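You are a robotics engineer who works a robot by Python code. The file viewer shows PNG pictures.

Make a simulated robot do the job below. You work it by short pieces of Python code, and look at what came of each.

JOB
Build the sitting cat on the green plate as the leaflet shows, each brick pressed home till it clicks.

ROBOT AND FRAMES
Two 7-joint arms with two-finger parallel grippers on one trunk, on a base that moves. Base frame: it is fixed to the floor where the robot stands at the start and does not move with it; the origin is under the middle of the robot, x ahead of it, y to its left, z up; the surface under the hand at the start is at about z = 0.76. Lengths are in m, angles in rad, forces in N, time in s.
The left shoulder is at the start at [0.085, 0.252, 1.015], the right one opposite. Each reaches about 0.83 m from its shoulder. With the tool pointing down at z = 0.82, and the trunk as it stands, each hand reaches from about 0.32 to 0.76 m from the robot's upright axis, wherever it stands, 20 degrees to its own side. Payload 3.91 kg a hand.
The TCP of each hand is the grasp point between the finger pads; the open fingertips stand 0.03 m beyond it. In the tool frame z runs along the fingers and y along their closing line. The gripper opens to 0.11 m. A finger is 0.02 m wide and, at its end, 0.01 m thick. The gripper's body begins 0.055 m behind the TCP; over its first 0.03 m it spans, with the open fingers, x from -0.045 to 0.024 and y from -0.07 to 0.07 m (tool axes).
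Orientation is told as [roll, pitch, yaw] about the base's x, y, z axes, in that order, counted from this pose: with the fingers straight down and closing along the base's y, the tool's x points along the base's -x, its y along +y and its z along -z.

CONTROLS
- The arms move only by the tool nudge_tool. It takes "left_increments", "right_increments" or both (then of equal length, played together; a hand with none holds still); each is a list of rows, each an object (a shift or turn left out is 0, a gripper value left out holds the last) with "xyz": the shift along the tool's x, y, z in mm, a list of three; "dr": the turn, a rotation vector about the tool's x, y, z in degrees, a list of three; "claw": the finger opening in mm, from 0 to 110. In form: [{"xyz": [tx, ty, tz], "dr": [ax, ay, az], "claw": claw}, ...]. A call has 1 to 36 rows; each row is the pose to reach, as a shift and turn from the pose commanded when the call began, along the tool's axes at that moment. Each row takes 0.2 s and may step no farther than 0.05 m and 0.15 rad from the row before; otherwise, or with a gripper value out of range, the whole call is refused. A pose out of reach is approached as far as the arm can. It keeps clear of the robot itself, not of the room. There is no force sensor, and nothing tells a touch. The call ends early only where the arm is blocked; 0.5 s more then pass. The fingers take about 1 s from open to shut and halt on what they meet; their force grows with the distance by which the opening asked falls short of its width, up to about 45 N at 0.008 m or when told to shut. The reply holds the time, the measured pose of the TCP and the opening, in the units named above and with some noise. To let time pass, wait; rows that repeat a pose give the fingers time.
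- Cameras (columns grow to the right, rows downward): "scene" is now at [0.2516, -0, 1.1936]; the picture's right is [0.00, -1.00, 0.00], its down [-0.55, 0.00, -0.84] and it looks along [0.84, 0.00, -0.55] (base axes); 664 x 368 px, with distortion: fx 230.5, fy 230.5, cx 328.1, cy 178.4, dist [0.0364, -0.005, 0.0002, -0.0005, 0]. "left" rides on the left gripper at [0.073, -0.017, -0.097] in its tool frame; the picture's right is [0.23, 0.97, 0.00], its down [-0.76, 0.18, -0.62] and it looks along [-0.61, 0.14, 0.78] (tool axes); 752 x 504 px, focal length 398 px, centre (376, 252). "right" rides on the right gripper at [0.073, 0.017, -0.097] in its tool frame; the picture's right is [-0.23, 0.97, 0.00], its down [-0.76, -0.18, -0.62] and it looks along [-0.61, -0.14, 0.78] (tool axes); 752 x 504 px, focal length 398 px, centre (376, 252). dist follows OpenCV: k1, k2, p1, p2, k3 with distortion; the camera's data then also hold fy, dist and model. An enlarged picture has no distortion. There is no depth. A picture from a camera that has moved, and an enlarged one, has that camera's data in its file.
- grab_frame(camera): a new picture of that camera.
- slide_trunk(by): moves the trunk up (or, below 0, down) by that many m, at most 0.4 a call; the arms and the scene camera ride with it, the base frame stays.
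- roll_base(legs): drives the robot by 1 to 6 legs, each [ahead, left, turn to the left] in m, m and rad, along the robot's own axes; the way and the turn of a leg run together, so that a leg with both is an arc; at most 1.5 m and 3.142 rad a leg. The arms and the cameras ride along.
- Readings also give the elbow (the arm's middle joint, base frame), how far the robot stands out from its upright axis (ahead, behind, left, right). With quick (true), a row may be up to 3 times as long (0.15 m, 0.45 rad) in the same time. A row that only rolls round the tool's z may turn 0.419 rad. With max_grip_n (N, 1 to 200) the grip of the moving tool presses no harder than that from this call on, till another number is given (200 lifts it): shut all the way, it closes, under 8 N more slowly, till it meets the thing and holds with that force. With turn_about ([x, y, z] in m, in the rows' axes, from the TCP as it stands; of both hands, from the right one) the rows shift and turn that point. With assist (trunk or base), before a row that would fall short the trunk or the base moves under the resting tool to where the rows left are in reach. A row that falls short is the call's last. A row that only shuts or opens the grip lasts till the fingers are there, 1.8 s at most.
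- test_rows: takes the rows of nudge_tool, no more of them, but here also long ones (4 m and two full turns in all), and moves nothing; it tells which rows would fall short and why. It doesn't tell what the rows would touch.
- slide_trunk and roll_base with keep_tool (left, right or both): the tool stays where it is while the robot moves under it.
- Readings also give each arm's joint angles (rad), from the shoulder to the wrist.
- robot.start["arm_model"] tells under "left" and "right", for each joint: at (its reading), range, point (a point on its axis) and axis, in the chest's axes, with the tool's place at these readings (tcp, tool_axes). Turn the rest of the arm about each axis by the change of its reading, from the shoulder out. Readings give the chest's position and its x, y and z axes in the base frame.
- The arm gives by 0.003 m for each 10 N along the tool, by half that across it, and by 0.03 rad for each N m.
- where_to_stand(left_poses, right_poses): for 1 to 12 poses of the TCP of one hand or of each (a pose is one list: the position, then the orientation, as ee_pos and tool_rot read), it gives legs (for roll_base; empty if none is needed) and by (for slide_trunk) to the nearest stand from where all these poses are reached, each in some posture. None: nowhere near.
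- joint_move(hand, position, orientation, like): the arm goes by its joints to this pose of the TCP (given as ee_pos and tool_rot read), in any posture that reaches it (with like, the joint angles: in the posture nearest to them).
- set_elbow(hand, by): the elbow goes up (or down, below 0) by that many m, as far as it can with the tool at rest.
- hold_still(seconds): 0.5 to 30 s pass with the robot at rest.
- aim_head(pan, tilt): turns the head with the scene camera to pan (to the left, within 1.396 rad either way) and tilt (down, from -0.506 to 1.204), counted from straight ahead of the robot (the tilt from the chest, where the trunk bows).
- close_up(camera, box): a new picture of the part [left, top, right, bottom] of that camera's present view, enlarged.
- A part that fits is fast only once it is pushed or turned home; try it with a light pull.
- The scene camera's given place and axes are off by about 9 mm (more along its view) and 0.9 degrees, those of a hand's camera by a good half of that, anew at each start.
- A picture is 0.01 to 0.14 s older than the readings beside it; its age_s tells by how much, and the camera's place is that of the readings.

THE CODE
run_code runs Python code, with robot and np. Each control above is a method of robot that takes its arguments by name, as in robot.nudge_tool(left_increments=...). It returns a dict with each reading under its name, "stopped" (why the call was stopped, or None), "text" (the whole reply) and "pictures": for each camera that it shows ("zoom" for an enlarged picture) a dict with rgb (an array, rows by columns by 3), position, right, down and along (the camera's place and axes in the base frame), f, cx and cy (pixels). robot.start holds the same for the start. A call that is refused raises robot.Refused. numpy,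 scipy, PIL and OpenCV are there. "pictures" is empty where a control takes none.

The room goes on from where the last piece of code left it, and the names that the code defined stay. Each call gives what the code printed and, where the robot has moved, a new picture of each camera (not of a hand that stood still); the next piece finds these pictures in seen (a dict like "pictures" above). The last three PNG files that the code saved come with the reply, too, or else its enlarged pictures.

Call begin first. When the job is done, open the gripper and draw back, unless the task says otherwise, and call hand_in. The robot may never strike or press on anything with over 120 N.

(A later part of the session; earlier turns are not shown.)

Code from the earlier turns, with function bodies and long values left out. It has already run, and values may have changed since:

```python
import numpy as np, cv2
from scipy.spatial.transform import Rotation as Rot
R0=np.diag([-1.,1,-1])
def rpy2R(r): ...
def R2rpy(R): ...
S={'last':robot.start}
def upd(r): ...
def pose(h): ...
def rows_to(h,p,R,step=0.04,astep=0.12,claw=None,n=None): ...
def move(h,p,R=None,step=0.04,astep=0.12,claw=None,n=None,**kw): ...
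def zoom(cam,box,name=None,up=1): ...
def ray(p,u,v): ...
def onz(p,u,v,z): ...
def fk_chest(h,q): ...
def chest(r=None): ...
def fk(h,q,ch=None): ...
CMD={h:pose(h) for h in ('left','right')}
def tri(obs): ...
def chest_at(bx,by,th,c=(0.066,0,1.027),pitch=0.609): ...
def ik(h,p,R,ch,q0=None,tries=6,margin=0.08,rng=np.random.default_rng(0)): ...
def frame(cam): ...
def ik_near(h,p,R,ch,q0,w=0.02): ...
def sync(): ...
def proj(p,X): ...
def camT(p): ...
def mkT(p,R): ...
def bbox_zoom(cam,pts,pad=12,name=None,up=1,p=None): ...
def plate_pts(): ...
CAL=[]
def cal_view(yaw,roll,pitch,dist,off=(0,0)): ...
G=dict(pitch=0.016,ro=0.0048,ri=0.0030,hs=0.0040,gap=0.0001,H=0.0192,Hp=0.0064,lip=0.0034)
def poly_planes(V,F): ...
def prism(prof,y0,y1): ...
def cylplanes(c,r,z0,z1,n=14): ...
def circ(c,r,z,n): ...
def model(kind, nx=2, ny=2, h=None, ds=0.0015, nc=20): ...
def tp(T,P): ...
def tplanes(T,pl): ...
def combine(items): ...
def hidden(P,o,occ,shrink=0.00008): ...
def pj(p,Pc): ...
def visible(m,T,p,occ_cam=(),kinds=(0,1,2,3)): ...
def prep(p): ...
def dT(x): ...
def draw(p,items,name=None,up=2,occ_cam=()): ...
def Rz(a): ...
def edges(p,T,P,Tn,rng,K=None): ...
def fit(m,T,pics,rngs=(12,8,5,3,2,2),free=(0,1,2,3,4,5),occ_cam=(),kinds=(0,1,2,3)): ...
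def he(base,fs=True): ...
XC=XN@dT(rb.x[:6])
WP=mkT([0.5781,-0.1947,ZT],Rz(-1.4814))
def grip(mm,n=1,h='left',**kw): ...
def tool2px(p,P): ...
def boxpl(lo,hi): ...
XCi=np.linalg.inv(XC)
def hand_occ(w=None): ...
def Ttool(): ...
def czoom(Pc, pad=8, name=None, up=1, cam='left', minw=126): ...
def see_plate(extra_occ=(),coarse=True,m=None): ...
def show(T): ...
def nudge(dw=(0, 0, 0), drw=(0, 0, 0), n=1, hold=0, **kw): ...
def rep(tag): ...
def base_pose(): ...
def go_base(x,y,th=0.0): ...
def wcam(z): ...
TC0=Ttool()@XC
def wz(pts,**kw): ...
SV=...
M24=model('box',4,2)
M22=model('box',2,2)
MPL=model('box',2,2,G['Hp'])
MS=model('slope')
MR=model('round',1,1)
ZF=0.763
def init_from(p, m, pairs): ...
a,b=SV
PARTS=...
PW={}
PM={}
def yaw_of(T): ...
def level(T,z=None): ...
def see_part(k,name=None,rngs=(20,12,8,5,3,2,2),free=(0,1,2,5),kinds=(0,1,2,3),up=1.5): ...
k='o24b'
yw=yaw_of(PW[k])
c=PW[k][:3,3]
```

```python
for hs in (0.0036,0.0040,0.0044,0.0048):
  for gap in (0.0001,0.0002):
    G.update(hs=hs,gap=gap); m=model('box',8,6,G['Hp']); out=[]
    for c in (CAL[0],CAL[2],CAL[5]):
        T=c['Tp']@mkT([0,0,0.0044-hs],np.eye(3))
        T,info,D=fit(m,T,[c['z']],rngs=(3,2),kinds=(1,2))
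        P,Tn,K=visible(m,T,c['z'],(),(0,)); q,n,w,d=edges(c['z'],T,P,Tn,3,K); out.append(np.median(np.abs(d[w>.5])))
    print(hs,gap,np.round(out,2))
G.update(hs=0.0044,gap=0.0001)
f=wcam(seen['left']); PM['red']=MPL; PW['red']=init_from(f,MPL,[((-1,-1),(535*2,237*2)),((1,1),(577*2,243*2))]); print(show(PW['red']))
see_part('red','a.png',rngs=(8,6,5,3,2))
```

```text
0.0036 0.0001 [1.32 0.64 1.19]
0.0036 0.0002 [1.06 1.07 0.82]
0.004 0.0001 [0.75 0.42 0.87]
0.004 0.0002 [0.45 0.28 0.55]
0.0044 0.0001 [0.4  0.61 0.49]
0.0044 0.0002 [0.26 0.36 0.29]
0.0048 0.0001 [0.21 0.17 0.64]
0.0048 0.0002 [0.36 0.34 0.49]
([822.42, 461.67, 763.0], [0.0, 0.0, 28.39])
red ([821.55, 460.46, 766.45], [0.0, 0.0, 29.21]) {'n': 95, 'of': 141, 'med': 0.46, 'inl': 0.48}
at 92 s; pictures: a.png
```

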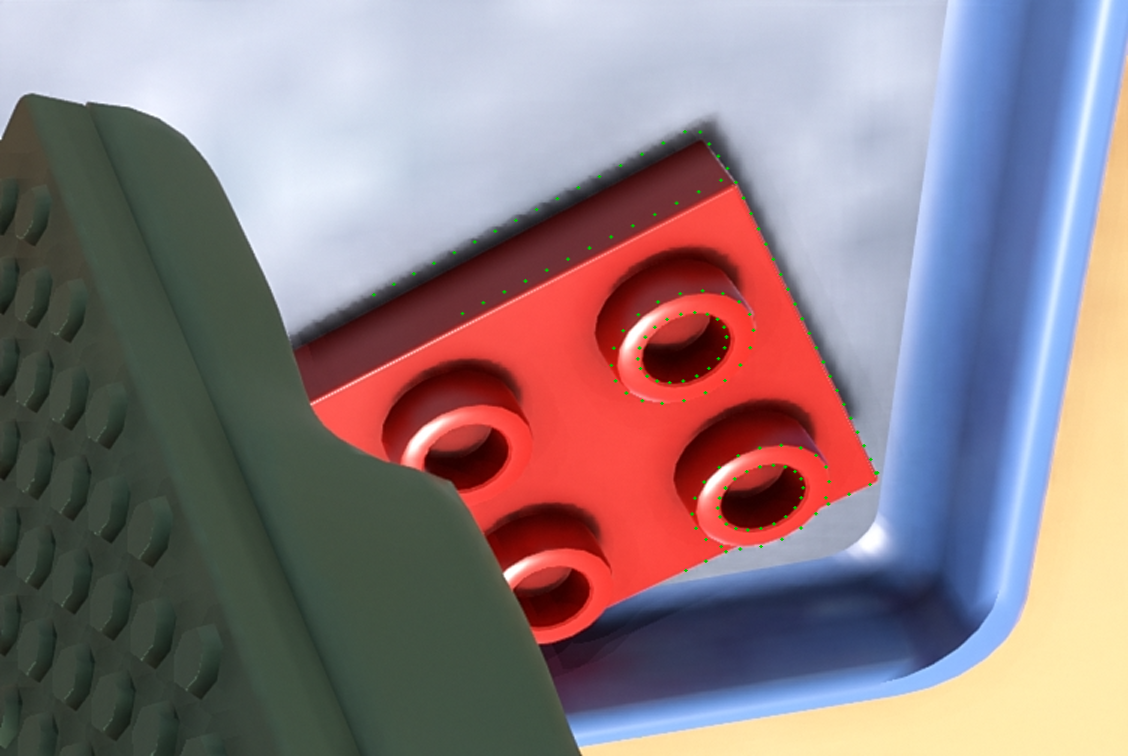

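```python
G.update(gap=0.0002)
MP=model('box',8,6,G['Hp']);M24=model('box',4,2);M22=model('box',2,2);MPL=model('box',2,2,G['Hp']);MS=model('slope');MR=model('round',1,1)
PM.update(o24b=M24,o24a=M24,w24=M24,wpl=MPL,red=MPL,w22=M22,o22=M22,br22=M22,s1=MS,s2=MS,s3=MS,brr=MR,wr=MR)
BUILT=[(MP,np.eye(4))]
ZF=0.7627
for k in PW: PW[k]=level(PW[k],ZF)
def goto(Tt,step=0.01,hold=0,**kw):
    # bring the MEASURED tool pose to Tt by an increment from the commanded one
    Tm=Ttool(); dw=Tt[:3,3]-Tm[:3,3]; dr=Rot.from_matrix(Tt[:3,:3]@Tm[:3,:3].T).as_rotvec()
    n=max(1,int(np.ceil(max(np.linalg.norm(dw)/step,np.linalg.norm(dr)/0.1))))
    return nudge(dw,dr,n=n,hold=hold,**kw)
def grasp_T(k,tip,dyaw=0,dx=0,dy=0): return PW[k]@mkT([dx,dy,tip+0.03],Rz(dyaw)@R0)
def rel_tool(T):  # tool in the part's frame
    E=np.linalg.inv(XC@T); return np.round(E[:3,3]*1000-[0,0,30],2).tolist(),np.round(np.degrees(R2rpy(E[:3,:3])),2).tolist()
k='o24b'
grip(50,2)
goto(grasp_T(k,0.026)); T,z=see_part(k,rngs=(10,8,5,3,2,2)); print(rel_tool(T))
goto(grasp_T(k,0.008),step=0.006); T,z=see_part(k,'a.png',rngs=(10,8,5,3,2,2)); print(rel_tool(T))
```

```text
grip 0.05
o24b ([761.81, 377.52, 763.83], [0.0, 0.0, -19.93]) {'n': 457, 'of': 545, 'med': 0.44, 'inl': 0.69}
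([-0.15, -0.5, 26.27], [-0.17, 0.11, -0.0])
o24b ([762.05, 377.46, 763.45], [0.0, 0.0, -20.16]) {'n': 462, 'of': 539, 'med': 0.35, 'inl': 0.77}
([0.26, -1.14, 7.95], [0.17, -0.17, -0.01])
at 95 s; pictures: scene, left, a.png
```

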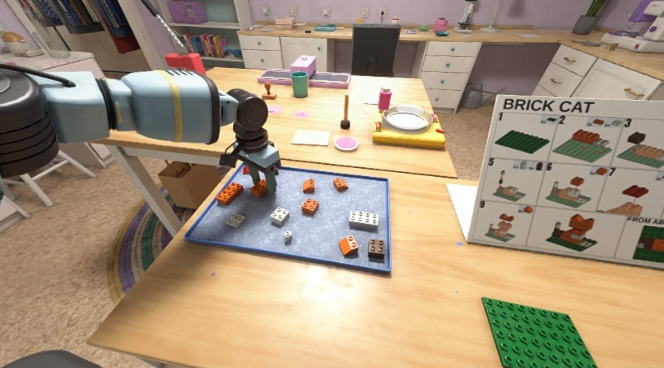

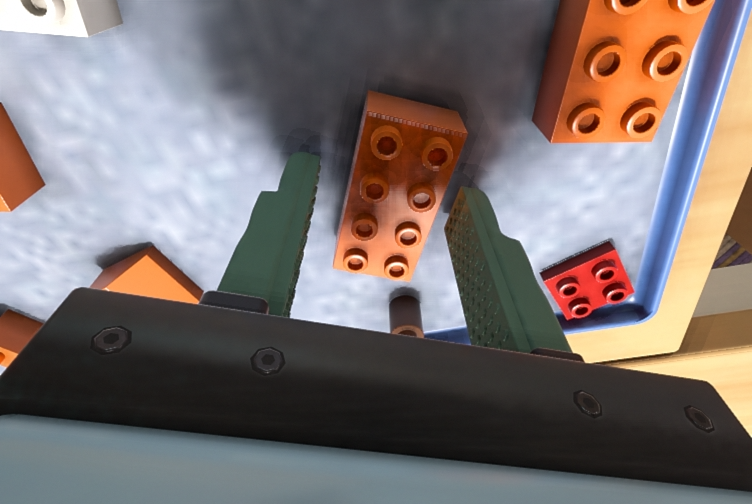

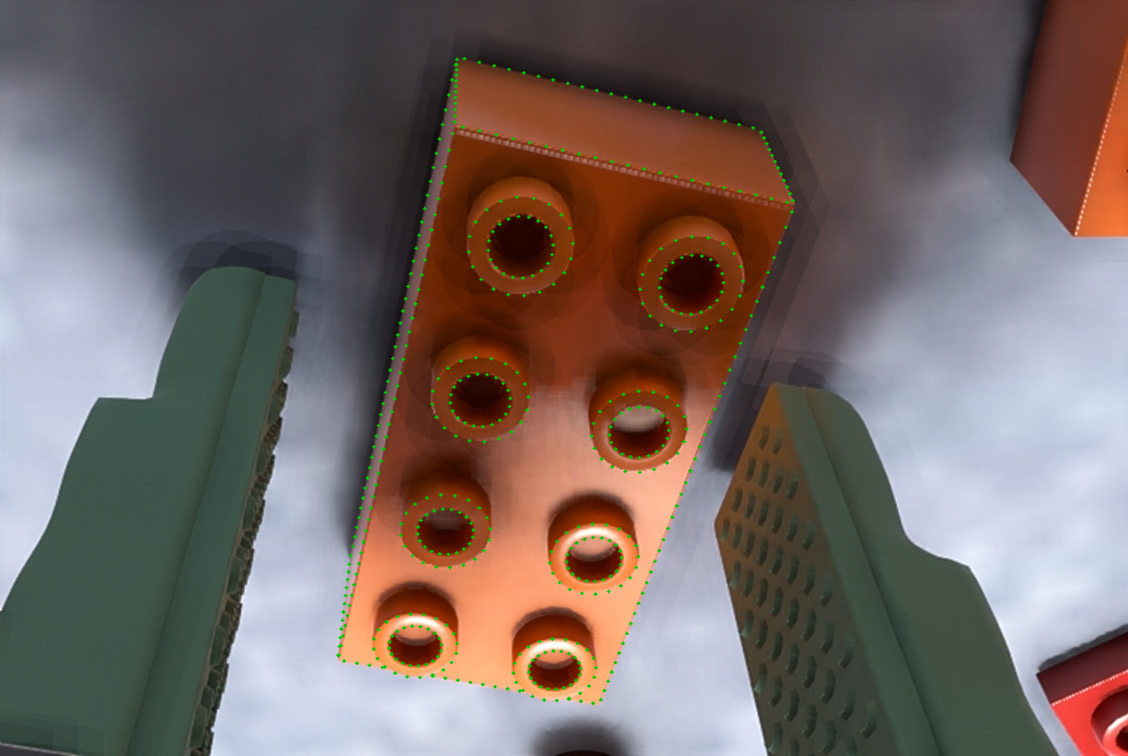

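```python
HELD={}
def see_held(name=None,rngs=(12,8,5,3,2,2),free=(0,1,2,3,4,5),up=1.5,kinds=(0,1,2,3),quiet=False):
    m=PM[HELD['k']]; T=HELD['T']; oc=hand_occ(); z=czoom(tp(T,m['P']),pad=8)
    if m is MR: free=tuple(f for f in free if f!=5)
    T,info,D=fit(m,T,[z],rngs=rngs,free=free,kinds=kinds,occ_cam=oc); HELD['T']=T
    if not quiet: print('held',HELD['k'],rel_tool(T),info)
    if name: draw(z,[(m,T,(0,200,0))],name,up=up,occ_cam=oc)
    return T,z
HELD.update(k=k,T=T)
grip(34,2); grip(0,1)
T,z=see_held(rngs=(20,12,8,5,3,2,2))
nudge([0,0,0.02],n=3); nudge([-0.02,0,0.08],n=3)
T,z=see_held('a.png'); print(S['last']['left_grip_width'])
```

```text
grip 0.0342
grip 0.0303
held o24b ([0.23, 0.36, 7.93], [0.13, 0.21, 0.01]) {'n': 369, 'of': 433, 'med': 0.29, 'inl': 0.74}
held o24b ([0.18, 0.35, 8.06], [0.1, 0.33, -0.03]) {'n': 364, 'of': 431, 'med': 0.29, 'inl': 0.75}
0.03
at 98 s; pictures: scene, left, a.png
```

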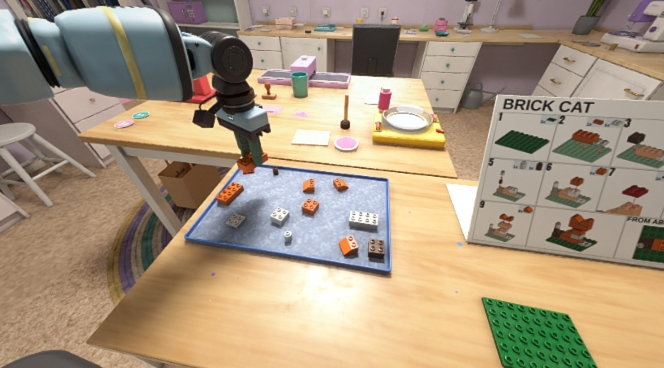

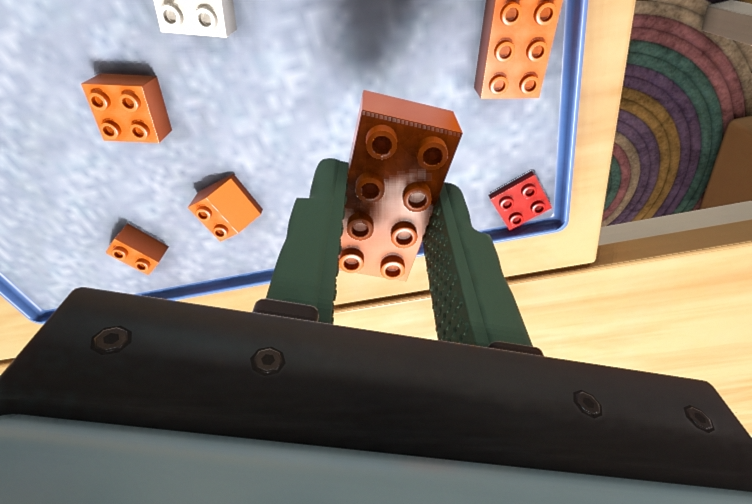

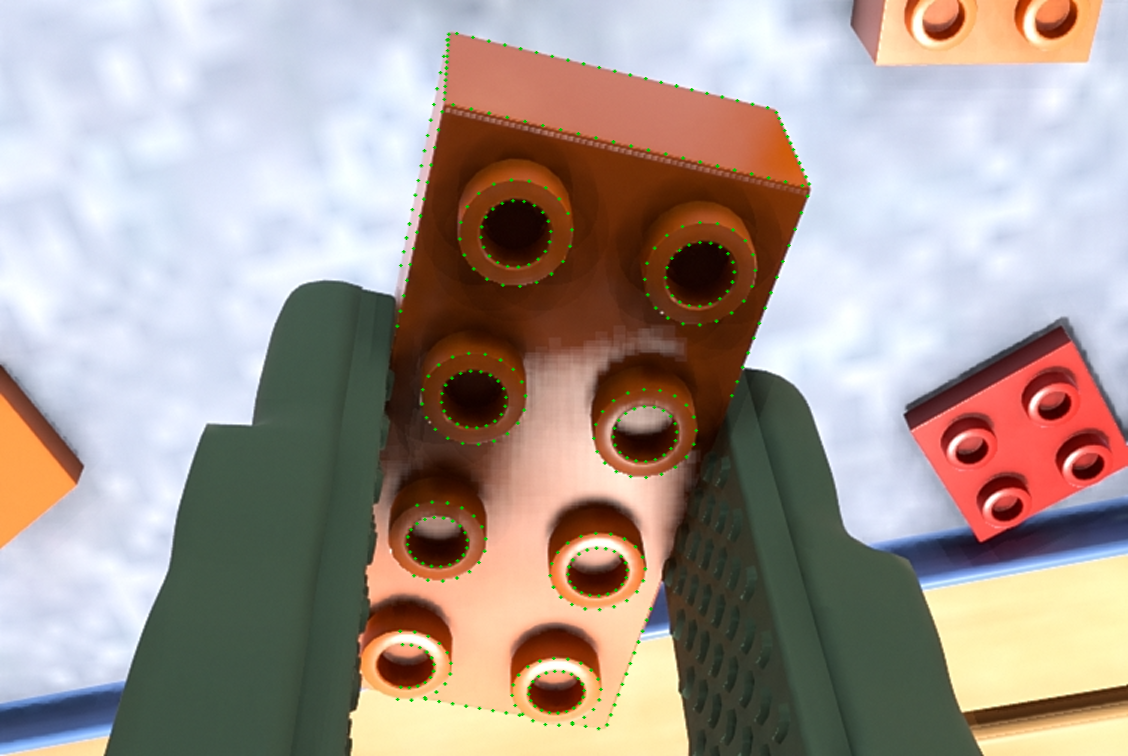

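```python
PYAW=-1.4814
def carry(z=0.96,yaw=PYAW):
    b=base_pose(); p=Rz(b[2])@np.array([0.45,0.31,0])+[b[0],b[1],z]
    if CMD['left'][0][2]<z-0.04: move('left',[*CMD['left'][0][:2],z-0.03],step=0.03)
    move('left',p,rpy2R([0,0,yaw]))
def to_plate():
    carry(); go_base(0.11,-0.52,0.0); upd(robot.aim_head(pan=0.7,tilt=0.85))
def slot(col,row,z,yaw=0): return mkT([(col-3.5)*0.016,(row-2.5)*0.016,z],Rz(yaw))
H,Hp=G['H'],G['Hp']
SLOT=dict(o24b=slot(3.5,2.5,Hp),wpl=slot(6.5,2.5,Hp),br22=slot(.5,2.5,Hp),s3=slot(2.5,2.5,Hp+H),w22=slot(4.5,2.5,Hp+H),brr=slot(0,2,Hp+H),wr=slot(0,2,Hp+2*H),
          o22=slot(4.5,2.5,Hp+2*H),red=slot(4.5,2.5,Hp+3*H),o24a=slot(4.5,2.5,2*Hp+3*H),s2=slot(3.5,2.5,2*Hp+4*H,np.pi),s1=slot(5.5,2.5,2*Hp+4*H))
def held_occ(): 
    m=PM[HELD['k']]; o=[tplanes(HELD['T'],x) for x in m['occ']]
    for x in o: x[:,3]+=0.0006
    return o
def measure(name=None,held=True,tag='',free=(0,1,2,3,4,5)):
    global WP
    k=HELD['k']
    if held: Th,zh=see_held(rngs=(8,5,3,2,2),quiet=True,free=free)
    Th=HELD['T']; Tp,info,z=see_plate(held_occ()); WPn=Ttool()@XC@Tp
    E=np.linalg.inv(Tp@SLOT[k])@Th
    if PM[k] is MR:
        e=Rot.from_matrix(E[:3,:3]).as_euler('zyx'); Th=Th@mkT([0,0,0],Rz(-e[0])); HELD['T']=Th; E=np.linalg.inv(Tp@SLOT[k])@Th
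    WP=WPn
    print(tag,'err',*show(E),'| inhand',*rel_tool(Th),'| inl',info['inl'],'| cmd-read z',round((CMD['left'][0][2]-pose('left')[0][2])*1000,1),'plate',np.round(WP[:2,3]*1000,1),round(np.degrees(yaw_of(WP)),2))
    if name: draw(z,[(combine(BUILT),Tp,(255,0,255),hand_occ()+held_occ()),(PM[k],Th,(0,255,255),hand_occ())],name,up=1.5)
    return E
def place_T(h,off=(0,0)): return WP@SLOT[HELD['k']]@mkT([off[0],off[1],h],np.eye(3))@np.linalg.inv(XC@HELD['T'])
to_plate()
goto(place_T(0.05),step=0.03); E=measure('a.png')
```

```text
left at [0.7425 0.377  0.9299] rpy [0.001, -0.003, -0.351] err mm [ 0.3 -0.1 -0.1] grip 0.03
left at [0.5867 0.3512 0.9599] rpy [0.004, -0.006, -1.477] err mm [ 0.5 -0.6 -0.1] grip 0.03
base [0.1115, -0.5184, -0.012] hand [0.5632, -0.2139, 0.9578] [0.002, -0.004, -1.475] t 106.4
 err [-0.12, 0.64, 50.52] [-0.35, 0.26, -0.24] | inhand [0.28, 0.31, 7.91] [0.25, 0.14, 0.04] | inl 0.94 | cmd-read z -0.4 plate [ 578.2 -194.3] -84.88
at 109 s; pictures: scene, right, left, a.png
```

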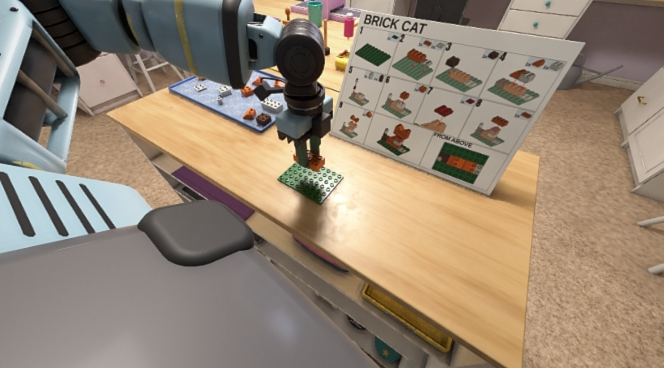

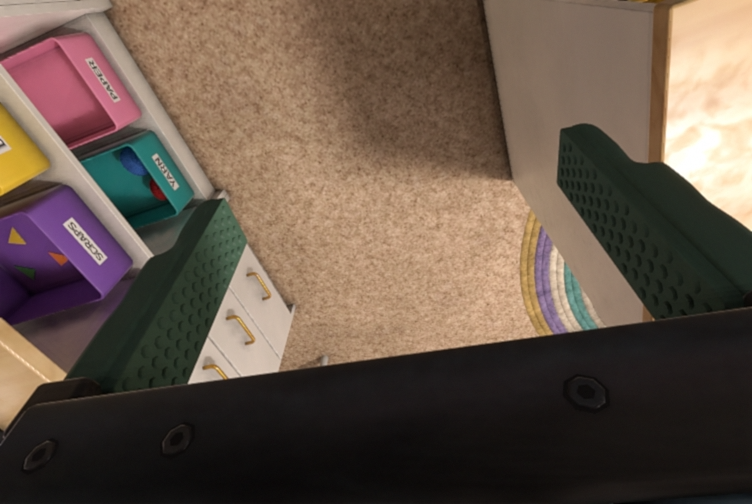

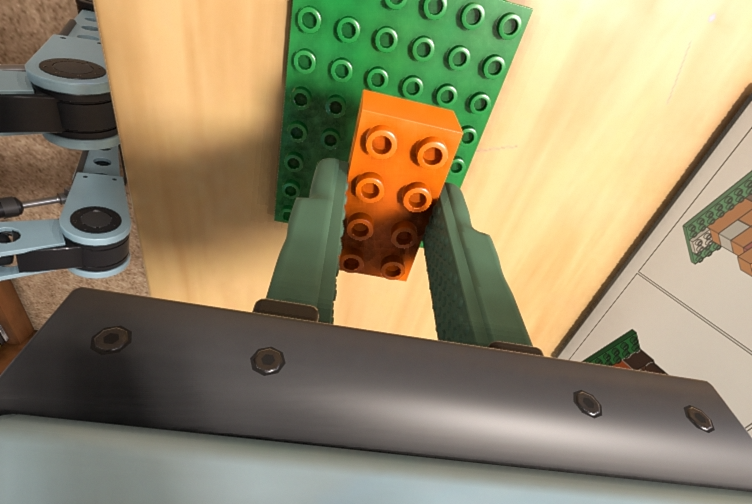

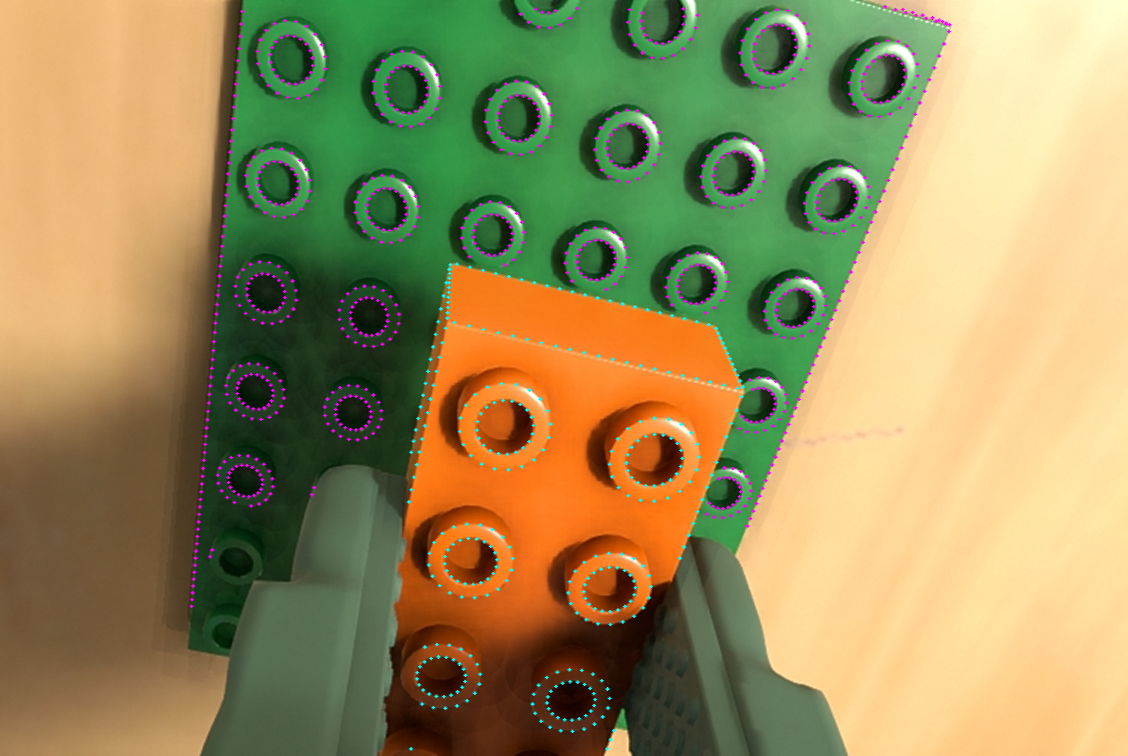

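```python
def align(h,tol=0.35,tries=6,E=None,free=(0,1,2,3,4,5)):
    for i in range(tries):
        Tt=place_T(h); Tm=Ttool(); dw=Tt[:3,3]-Tm[:3,3]; dr=Rot.from_matrix(Tt[:3,:3]@Tm[:3,:3].T).as_rotvec()
        g=1.0 if np.linalg.norm(dw)>0.002 else 0.7
        nudge(dw*g,dr*g,n=max(1,int(np.ceil(np.linalg.norm(dw)/0.006))),hold=1)
        E=measure(tag='align',free=free)
        if np.hypot(E[0,3],E[1,3])*1000<tol and abs(E[2,3]-h)<0.0012: break
    return E
goto(place_T(0.016),step=0.012); E=measure()
E=align(0.007)
for i in range(4):
    c=-0.5*WP[:3,:3]@np.array([E[0,3],E[1,3],0])
    nudge([c[0],c[1],-0.0015],hold=1); E=measure('a.png',tag='down')
```

```text
err [0.2, 0.44, 16.63] [0.39, 0.15, 0.23] | inhand [0.27, 0.35, 7.92] [0.13, 0.14, 0.0] | inl 0.92 | cmd-read z -0.4 plate [ 577.4 -195. ] -84.92
align err [-0.78, -0.55, 7.04] [-0.09, -0.22, 0.17] | inhand [0.29, 0.36, 7.91] [0.06, 0.2, -0.03] | inl 0.89 | cmd-read z -0.4 plate [ 577.1 -193.2] -85.0
align err [-0.59, -0.56, 7.24] [-0.05, -0.22, 0.17] | inhand [0.3, 0.36, 7.9] [0.07, 0.2, -0.02] | inl 0.89 | cmd-read z -0.6 plate [ 577.  -193.2] -85.0
align err [0.83, -0.75, 6.27] [-0.06, -0.22, -0.34] | inhand [0.3, 0.36, 7.89] [0.08, 0.21, -0.03] | inl 0.9 | cmd-read z -0.9 plate [ 577.8 -195.4] -85.01
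align err [0.16, 0.01, 6.92] [-0.02, 0.18, 0.02] | inhand [0.3, 0.35, 7.9] [0.09, 0.2, -0.03] | inl 0.9 | cmd-read z -0.7 plate [ 577.5 -193.7] -84.84
down err [0.2, 0.01, 5.99] [0.02, 0.18, 0.01] | inhand [0.3, 0.35, 7.9] [0.09, 0.21, -0.02] | inl 0.9 | cmd-read z -0.9 plate [ 578.2 -194.8] -84.84
down err [0.19, -0.0, 3.95] [-0.04, 0.2, 0.01] | inhand [0.29, 0.34, 7.91] [0.13, 0.19, -0.02] | inl 0.9 | cmd-read z -0.9 plate [ 578.1 -194. ] -84.85
down err [0.32, 0.1, 3.39] [0.04, 0.17, -0.03] | inhand [0.29, 0.35, 7.9] [0.1, 0.2, -0.02] | inl 0.9 | cmd-read z -2.2 plate [ 578.  -193.9] -84.81
down err [0.33, 0.09, 3.21] [0.09, 0.06, -0.04] | inhand [0.29, 0.34, 7.91] [0.14, 0.21, -0.02] | inl 0.9 | cmd-read z -3.5 plate [ 577.8 -193.9] -84.85
at 114 s; pictures: scene, left, a.png
```

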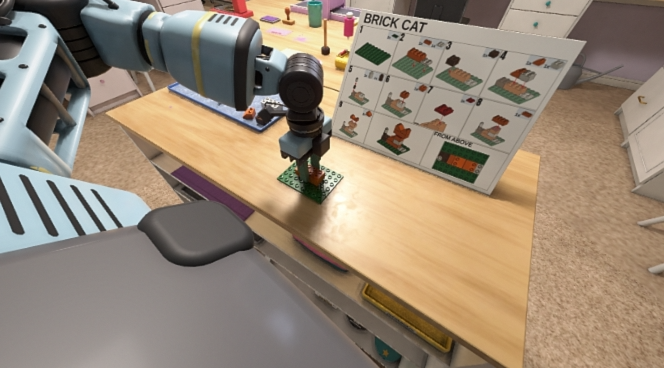

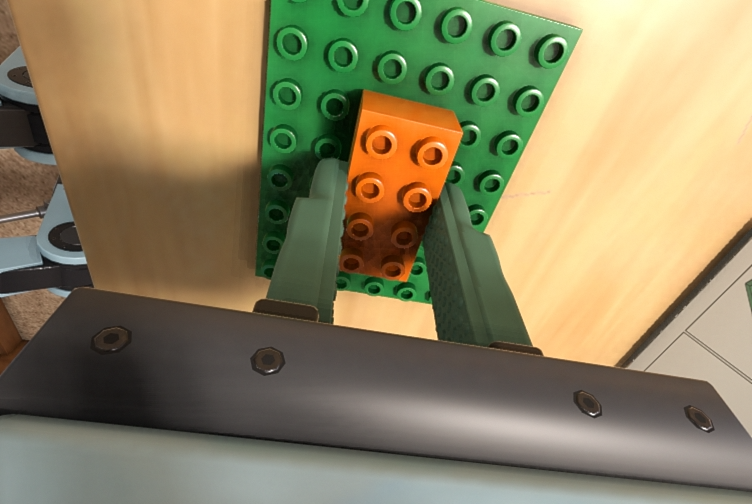

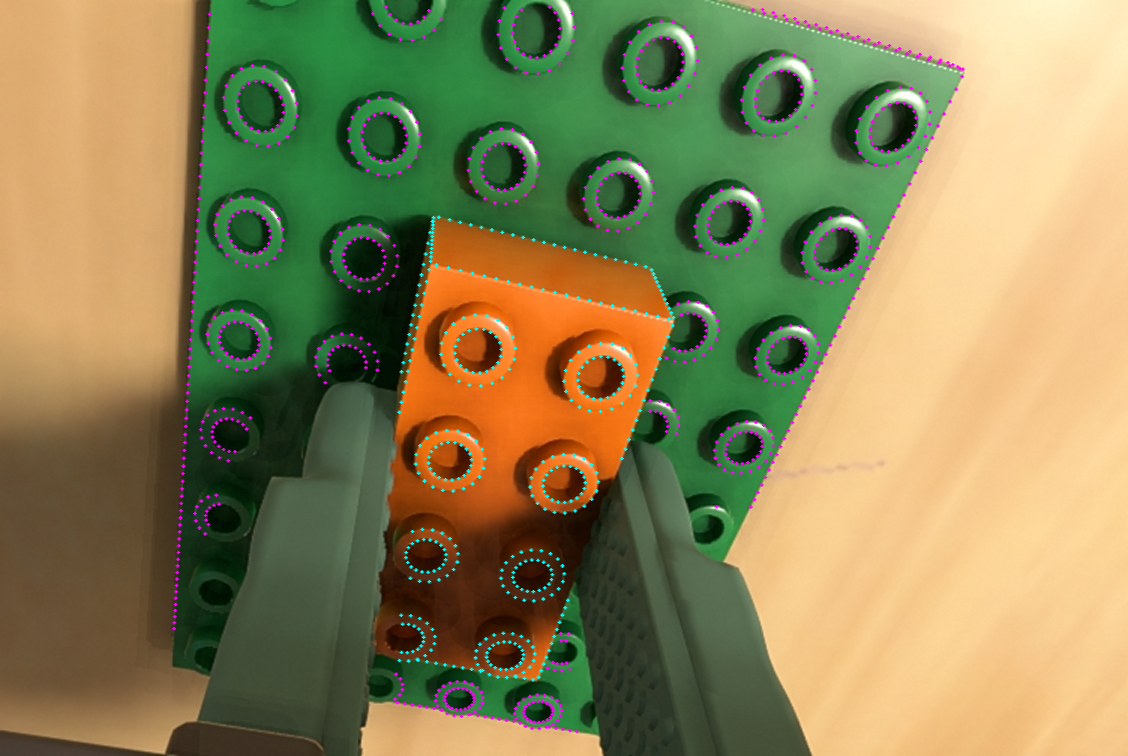

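```python
for i in range(8):
    nudge([0,0,-0.0015],hold=1); E=measure('a.png',tag='press')
    if E[2,3]<0.0004: break
```

```text
press err [0.32, 0.1, 3.13] [0.06, 0.14, -0.04] | inhand [0.3, 0.35, 7.9] [0.13, 0.21, -0.02] | inl 0.9 | cmd-read z -4.9 plate [ 577.9 -193.9] -84.8
press err [0.32, 0.11, 2.94] [-0.05, 0.12, -0.05] | inhand [0.29, 0.35, 7.9] [0.13, 0.21, -0.02] | inl 0.9 | cmd-read z -6.3 plate [ 578.  -193.9] -84.84
press err [0.33, 0.11, 2.82] [-0.02, 0.14, -0.06] | inhand [0.3, 0.35, 7.9] [0.12, 0.21, -0.02] | inl 0.89 | cmd-read z -7.7 plate [ 578.  -193.9] -84.83
press err [0.33, 0.11, 2.7] [0.13, 0.27, -0.04] | inhand [0.29, 0.35, 7.91] [0.13, 0.19, -0.02] | inl 0.89 | cmd-read z -9.4 plate [ 577.8 -194.2] -84.86
press err [0.33, 0.1, 2.37] [0.3, 0.28, -0.06] | inhand [0.29, 0.34, 7.9] [0.14, 0.2, -0.01] | inl 0.91 | cmd-read z -10.6 plate [ 577.9 -194.2] -84.95
press err [0.36, 0.14, 0.13] [0.29, 0.14, -0.05] | inhand [0.28, 0.34, 7.95] [0.13, 0.26, -0.01] | inl 0.91 | cmd-read z -8.5 plate [ 578.1 -195. ] -84.96
at 117 s; pictures: scene, left, a.png
```

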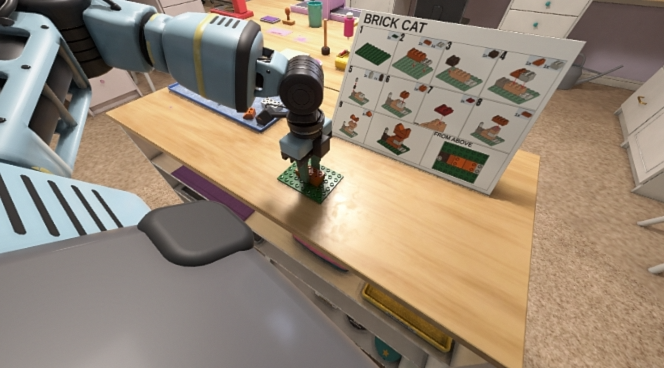

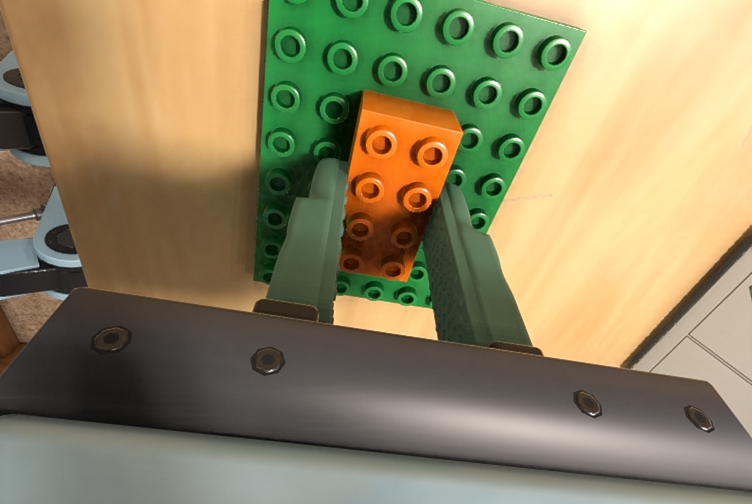

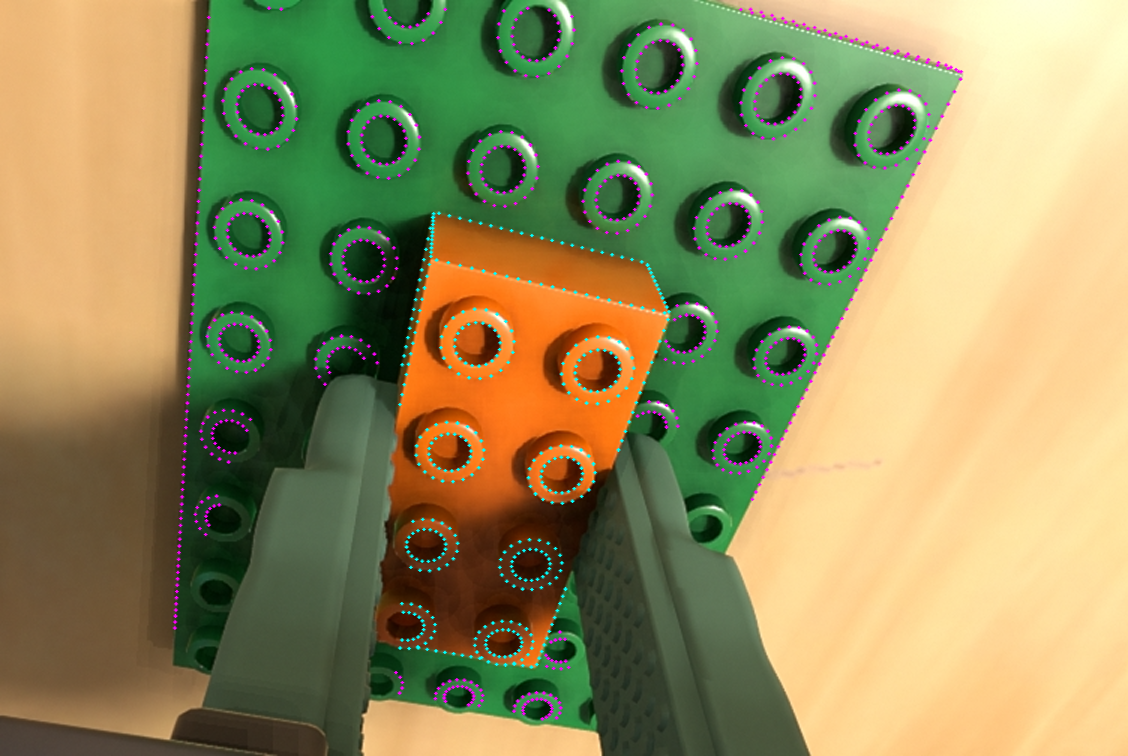

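```python
nudge([0,0,-0.0015],hold=2); E=measure(tag='press')
def unload(extra=0.0007):
    d=pose('left')[0][2]-CMD['left'][0][2]
    nudge([0,0,max(0,d-extra)],n=2,hold=1)
unload(); E=measure(tag='neutral'); print(WP[2,3])
for i in range(2):
    nudge([0,0,0.001],hold=2); E=measure('a.png',tag='pull'); print(WP[2,3])
```

```text
press err [0.37, 0.12, 0.13] [0.3, 0.13, -0.05] | inhand [0.28, 0.34, 7.95] [0.13, 0.25, -0.01] | inl 0.91 | cmd-read z -10.0 plate [ 578.2 -195. ] -84.96
neutral err [0.37, 0.12, 0.11] [0.27, 0.11, -0.06] | inhand [0.27, 0.33, 7.96] [0.12, 0.26, -0.01] | inl 0.91 | cmd-read z -2.1 plate [ 577.6 -195.4] -84.78
0.7606297412773174
pull err [0.38, 0.12, 0.12] [0.24, 0.11, -0.07] | inhand [0.26, 0.33, 7.97] [0.14, 0.25, -0.01] | inl 0.9 | cmd-read z -2.5 plate [ 577.4 -194.1] -84.78
0.7620158829009043
pull err [0.38, 0.12, 0.11] [0.26, 0.1, -0.05] | inhand [0.27, 0.34, 7.96] [0.12, 0.26, -0.02] | inl 0.91 | cmd-read z -1.4 plate [ 577.8 -194.3] -84.78
0.7619326206235341
at 120 s; pictures: scene, a.png
```

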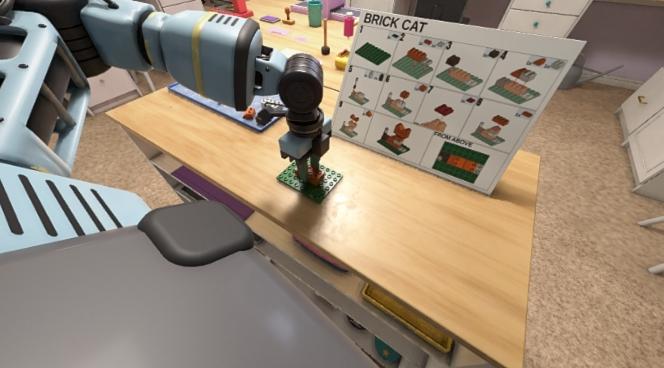

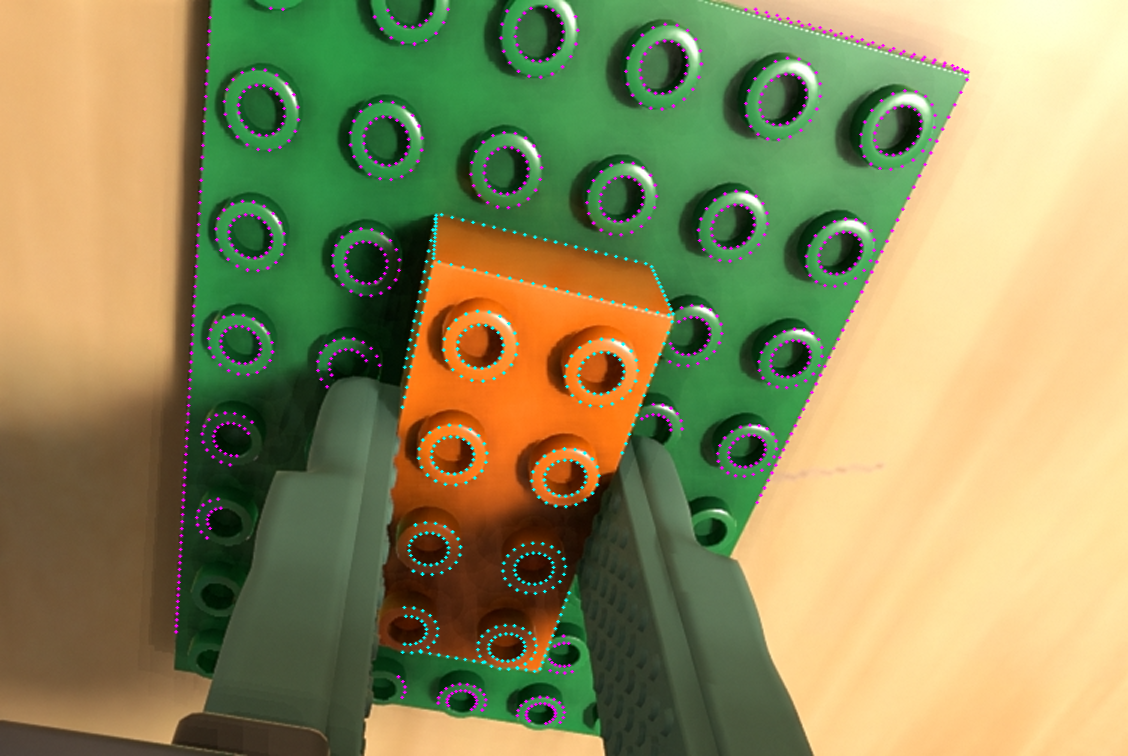

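```python
nudge([0,0,0.002],hold=2); E=measure(tag='pull'); print(WP[2,3])
nudge([0,0,-0.003],hold=2); E=measure(tag='back'); print(WP[2,3])
def release(w=42,up=0.05,name='a.png'):
    global WP
    grip(w,4); k=HELD.pop('k'); BUILT.append((PM[k],SLOT[k])); DONE.append(k)
    nudge([0,0,0.02],n=3); nudge([0,0,up-0.02],n=2,hold=1)
    return check(k,name)
def check(k,name='a.png'):
    global WP
    i=1+DONE.index(k); m=PM[k]; others=[b for j,b in enumerate(BUILT) if j!=i]
    T0=XCi@np.linalg.inv(Ttool())@WP
    oc=[tplanes(T0@SLOT[k],x) for x in m['occ']]
    Tp,info,z=see_plate(oc,m=combine(others)); WP=Ttool()@XC@Tp
    oc2=hand_occ()+[tplanes(Tp,x-np.array([0,0,0,0.0001])) for x in combine(others)['occ']]
    T=Tp@SLOT[k]; z2=czoom(tp(T,m['P']),pad=10)
    T,inf2,_=fit(m,T,[z2],rngs=(10,6,4,3,2,2),free=(0,1,2) if m is MR else (0,1,2,3,4,5),occ_cam=oc2)
    print('check',k,show(np.linalg.inv(Tp@SLOT[k])@T),inf2,'plate',show(WP),info['inl'])
    if name: draw(z,[(combine(BUILT),Tp,(0,255,255))],name,up=1.5,occ_cam=hand_occ())
DONE=[]
release()
def scene_zoom(name='b.png',h=0.06,up=1.5):
    pts=tp(WP,np.array([[x,y,z] for x in (-.066,.066) for y in (-.05,.05) for z in (0,h)])); return bbox_zoom('scene',pts,pad=3,name=name,up=up)
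scene_zoom();
```

```text
pull err [0.37, 0.13, 0.11] [0.27, 0.11, -0.06] | inhand [0.27, 0.34, 7.96] [0.11, 0.26, -0.02] | inl 0.92 | cmd-read z -1.1 plate [ 578.6 -195.5] -84.78
0.76362861721157
back err [0.38, 0.12, 0.11] [0.27, 0.11, -0.06] | inhand [0.28, 0.34, 7.95] [0.12, 0.26, -0.02] | inl 0.91 | cmd-read z -1.6 plate [ 577.4 -193.5] -84.78
0.7611386985004883
grip 0.0424
check o24b ([0.26, 0.06, 0.24], [0.25, 0.11, -0.06]) {'n': 520, 'of': 545, 'med': 0.33, 'inl': 0.91} plate ([578.06, -192.32, 760.06], [-0.03, -0.02, -84.92]) 0.93
at 125 s; pictures: scene, left, a.png, b.png
```

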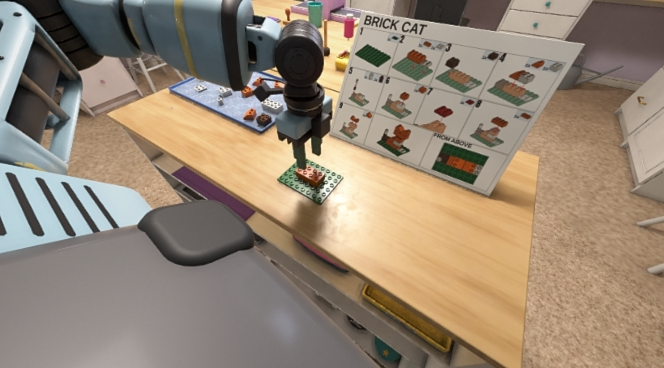

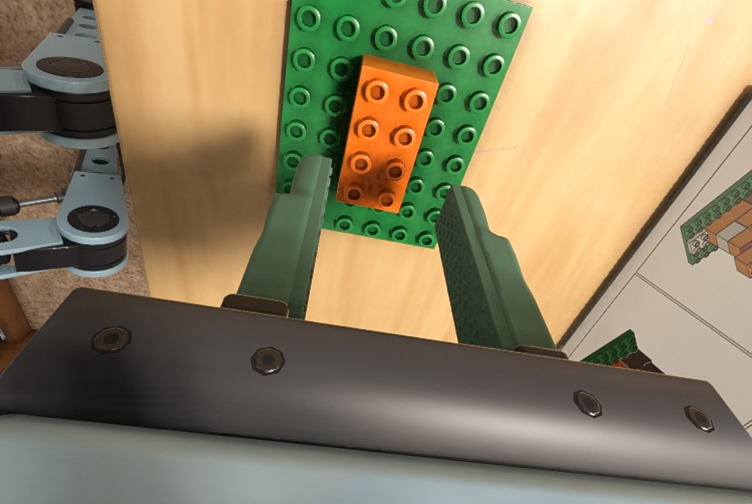

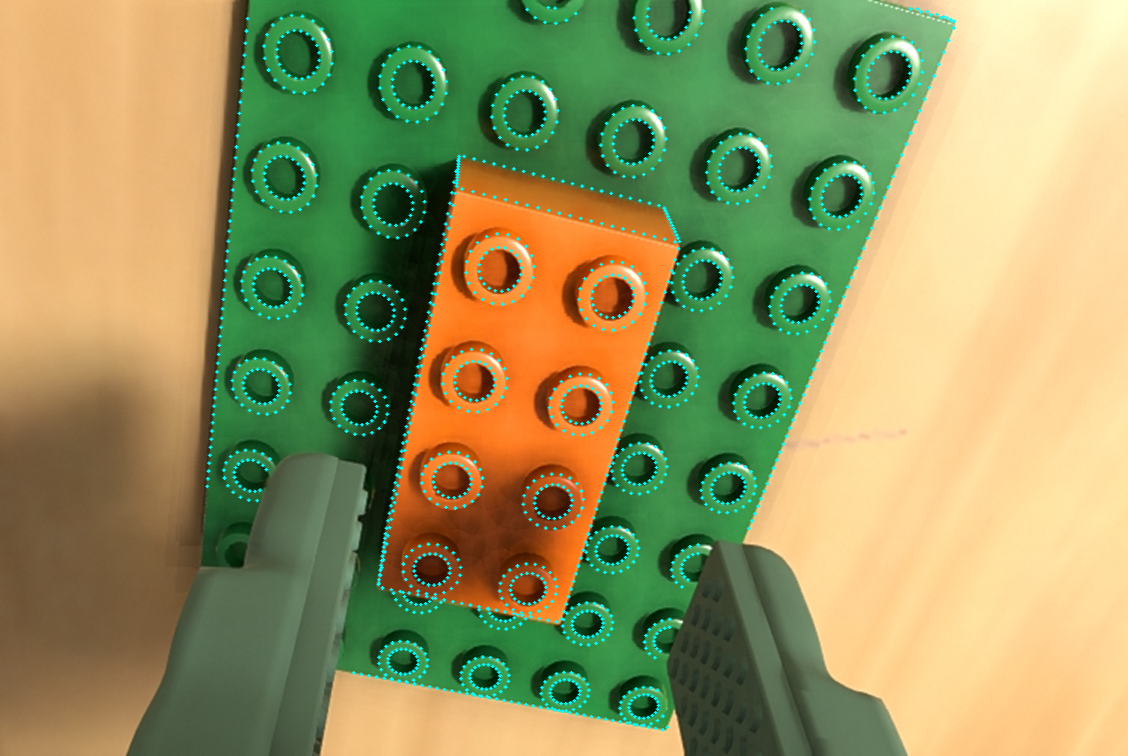

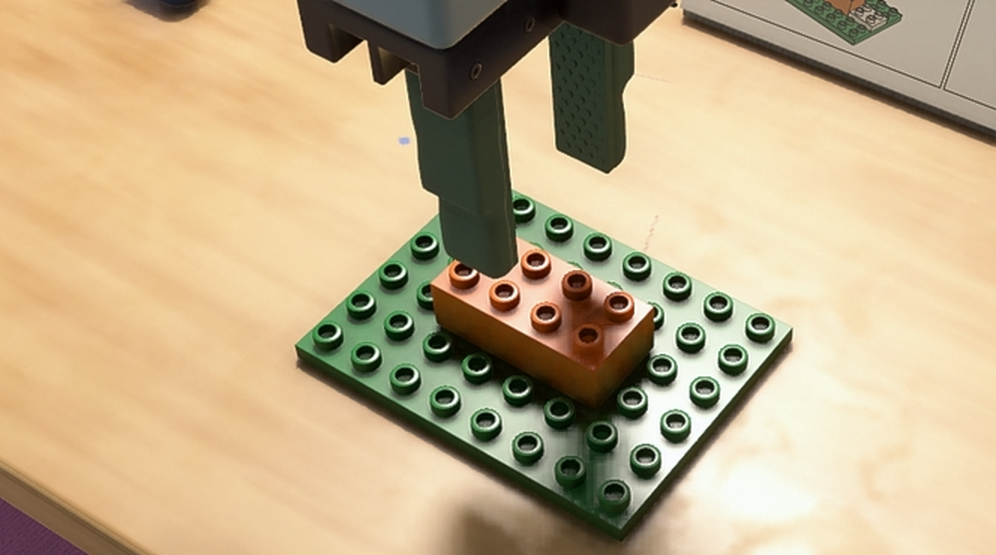

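```python
def to_tray(x=0.13,y=0.06,th=0.0):
    carry(); go_base(x,y,th); upd(robot.aim_head(pan=0.3,tilt=0.7))
def approach(k,dyaw=0,tip=0.008,w=50,dx=0,dy=0,name='a.png',kinds=(0,1,2,3),mid=0.028):
    Tg=grasp_T(k,0.06,dyaw,dx,dy)
    p=Tg[:3,3].copy(); p[2]=max(0.92,p[2]); move('left',p,Tg[:3,:3],claw=w)
    goto(Tg,step=0.03,hold=1); T,z=see_part(k,kinds=kinds,free=(0,1,5)); 
    goto(grasp_T(k,mid,dyaw,dx,dy),step=0.012,hold=1); T,z=see_part(k,name,rngs=(14,10,6,4,3,2,2),kinds=kinds); print(rel_tool(T))
    return T
def descend(k,dyaw=0,tip=0.008,dx=0,dy=0,name='a.png',kinds=(0,1,2,3),tol=(0.8,0.8,0.7),tries=4):
    goto(grasp_T(k,tip+0.004,dyaw,dx,dy),step=0.008,hold=1); T,z=see_part(k,rngs=(14,10,6,4,3,2,2),kinds=kinds); print(rel_tool(T))
    for i in range(tries):
        goto(grasp_T(k,tip,dyaw,dx,dy),step=0.004,hold=1); T,z=see_part(k,name,rngs=(14,10,6,4,3,2,2),kinds=kinds); e=rel_tool(T); print(e)
        if np.all(np.abs(np.array(e[0])-np.array([dx,dy,tip])*1000)<tol): break
    HELD.update(k=k,T=T); return T
to_tray()
PW['wpl']=PW['wpl']@mkT([0,0,0],Rz(-np.pi/2))
T=approach('wpl',w=46,mid=0.02)
```

```text
left at [ 0.579  -0.1939  0.9326] rpy [0.004, 0.007, -1.48] err mm [0.4 1.3 2.6] grip 0.0424
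left at [ 0.5646 -0.2084  0.9579] rpy [0.005, 0.005, -1.481] err mm [ 0.5  3.7 -2.1] grip 0.0424
base [0.1305, 0.0702, -0.004] hand [0.5776, 0.3813, 0.9588] [0.003, 0.003, -1.473] t 131.7
left at [0.6451 0.3875 0.9205] rpy [-0.007, -0.001, -1.646] err mm [ 0.5 -1.3  0.5] grip 0.046
wpl ([644.18, 386.76, 762.7], [0.0, 0.0, -93.84]) {'n': 256, 'of': 298, 'med': 0.65, 'inl': 0.67}
wpl ([642.69, 388.7, 763.67], [0.0, 0.0, -93.83]) {'n': 256, 'of': 298, 'med': 0.58, 'inl': 0.63}
([-0.18, 1.1, 18.03], [0.23, -0.17, -0.02])
at 136 s; pictures: scene, right, left, a.png
```

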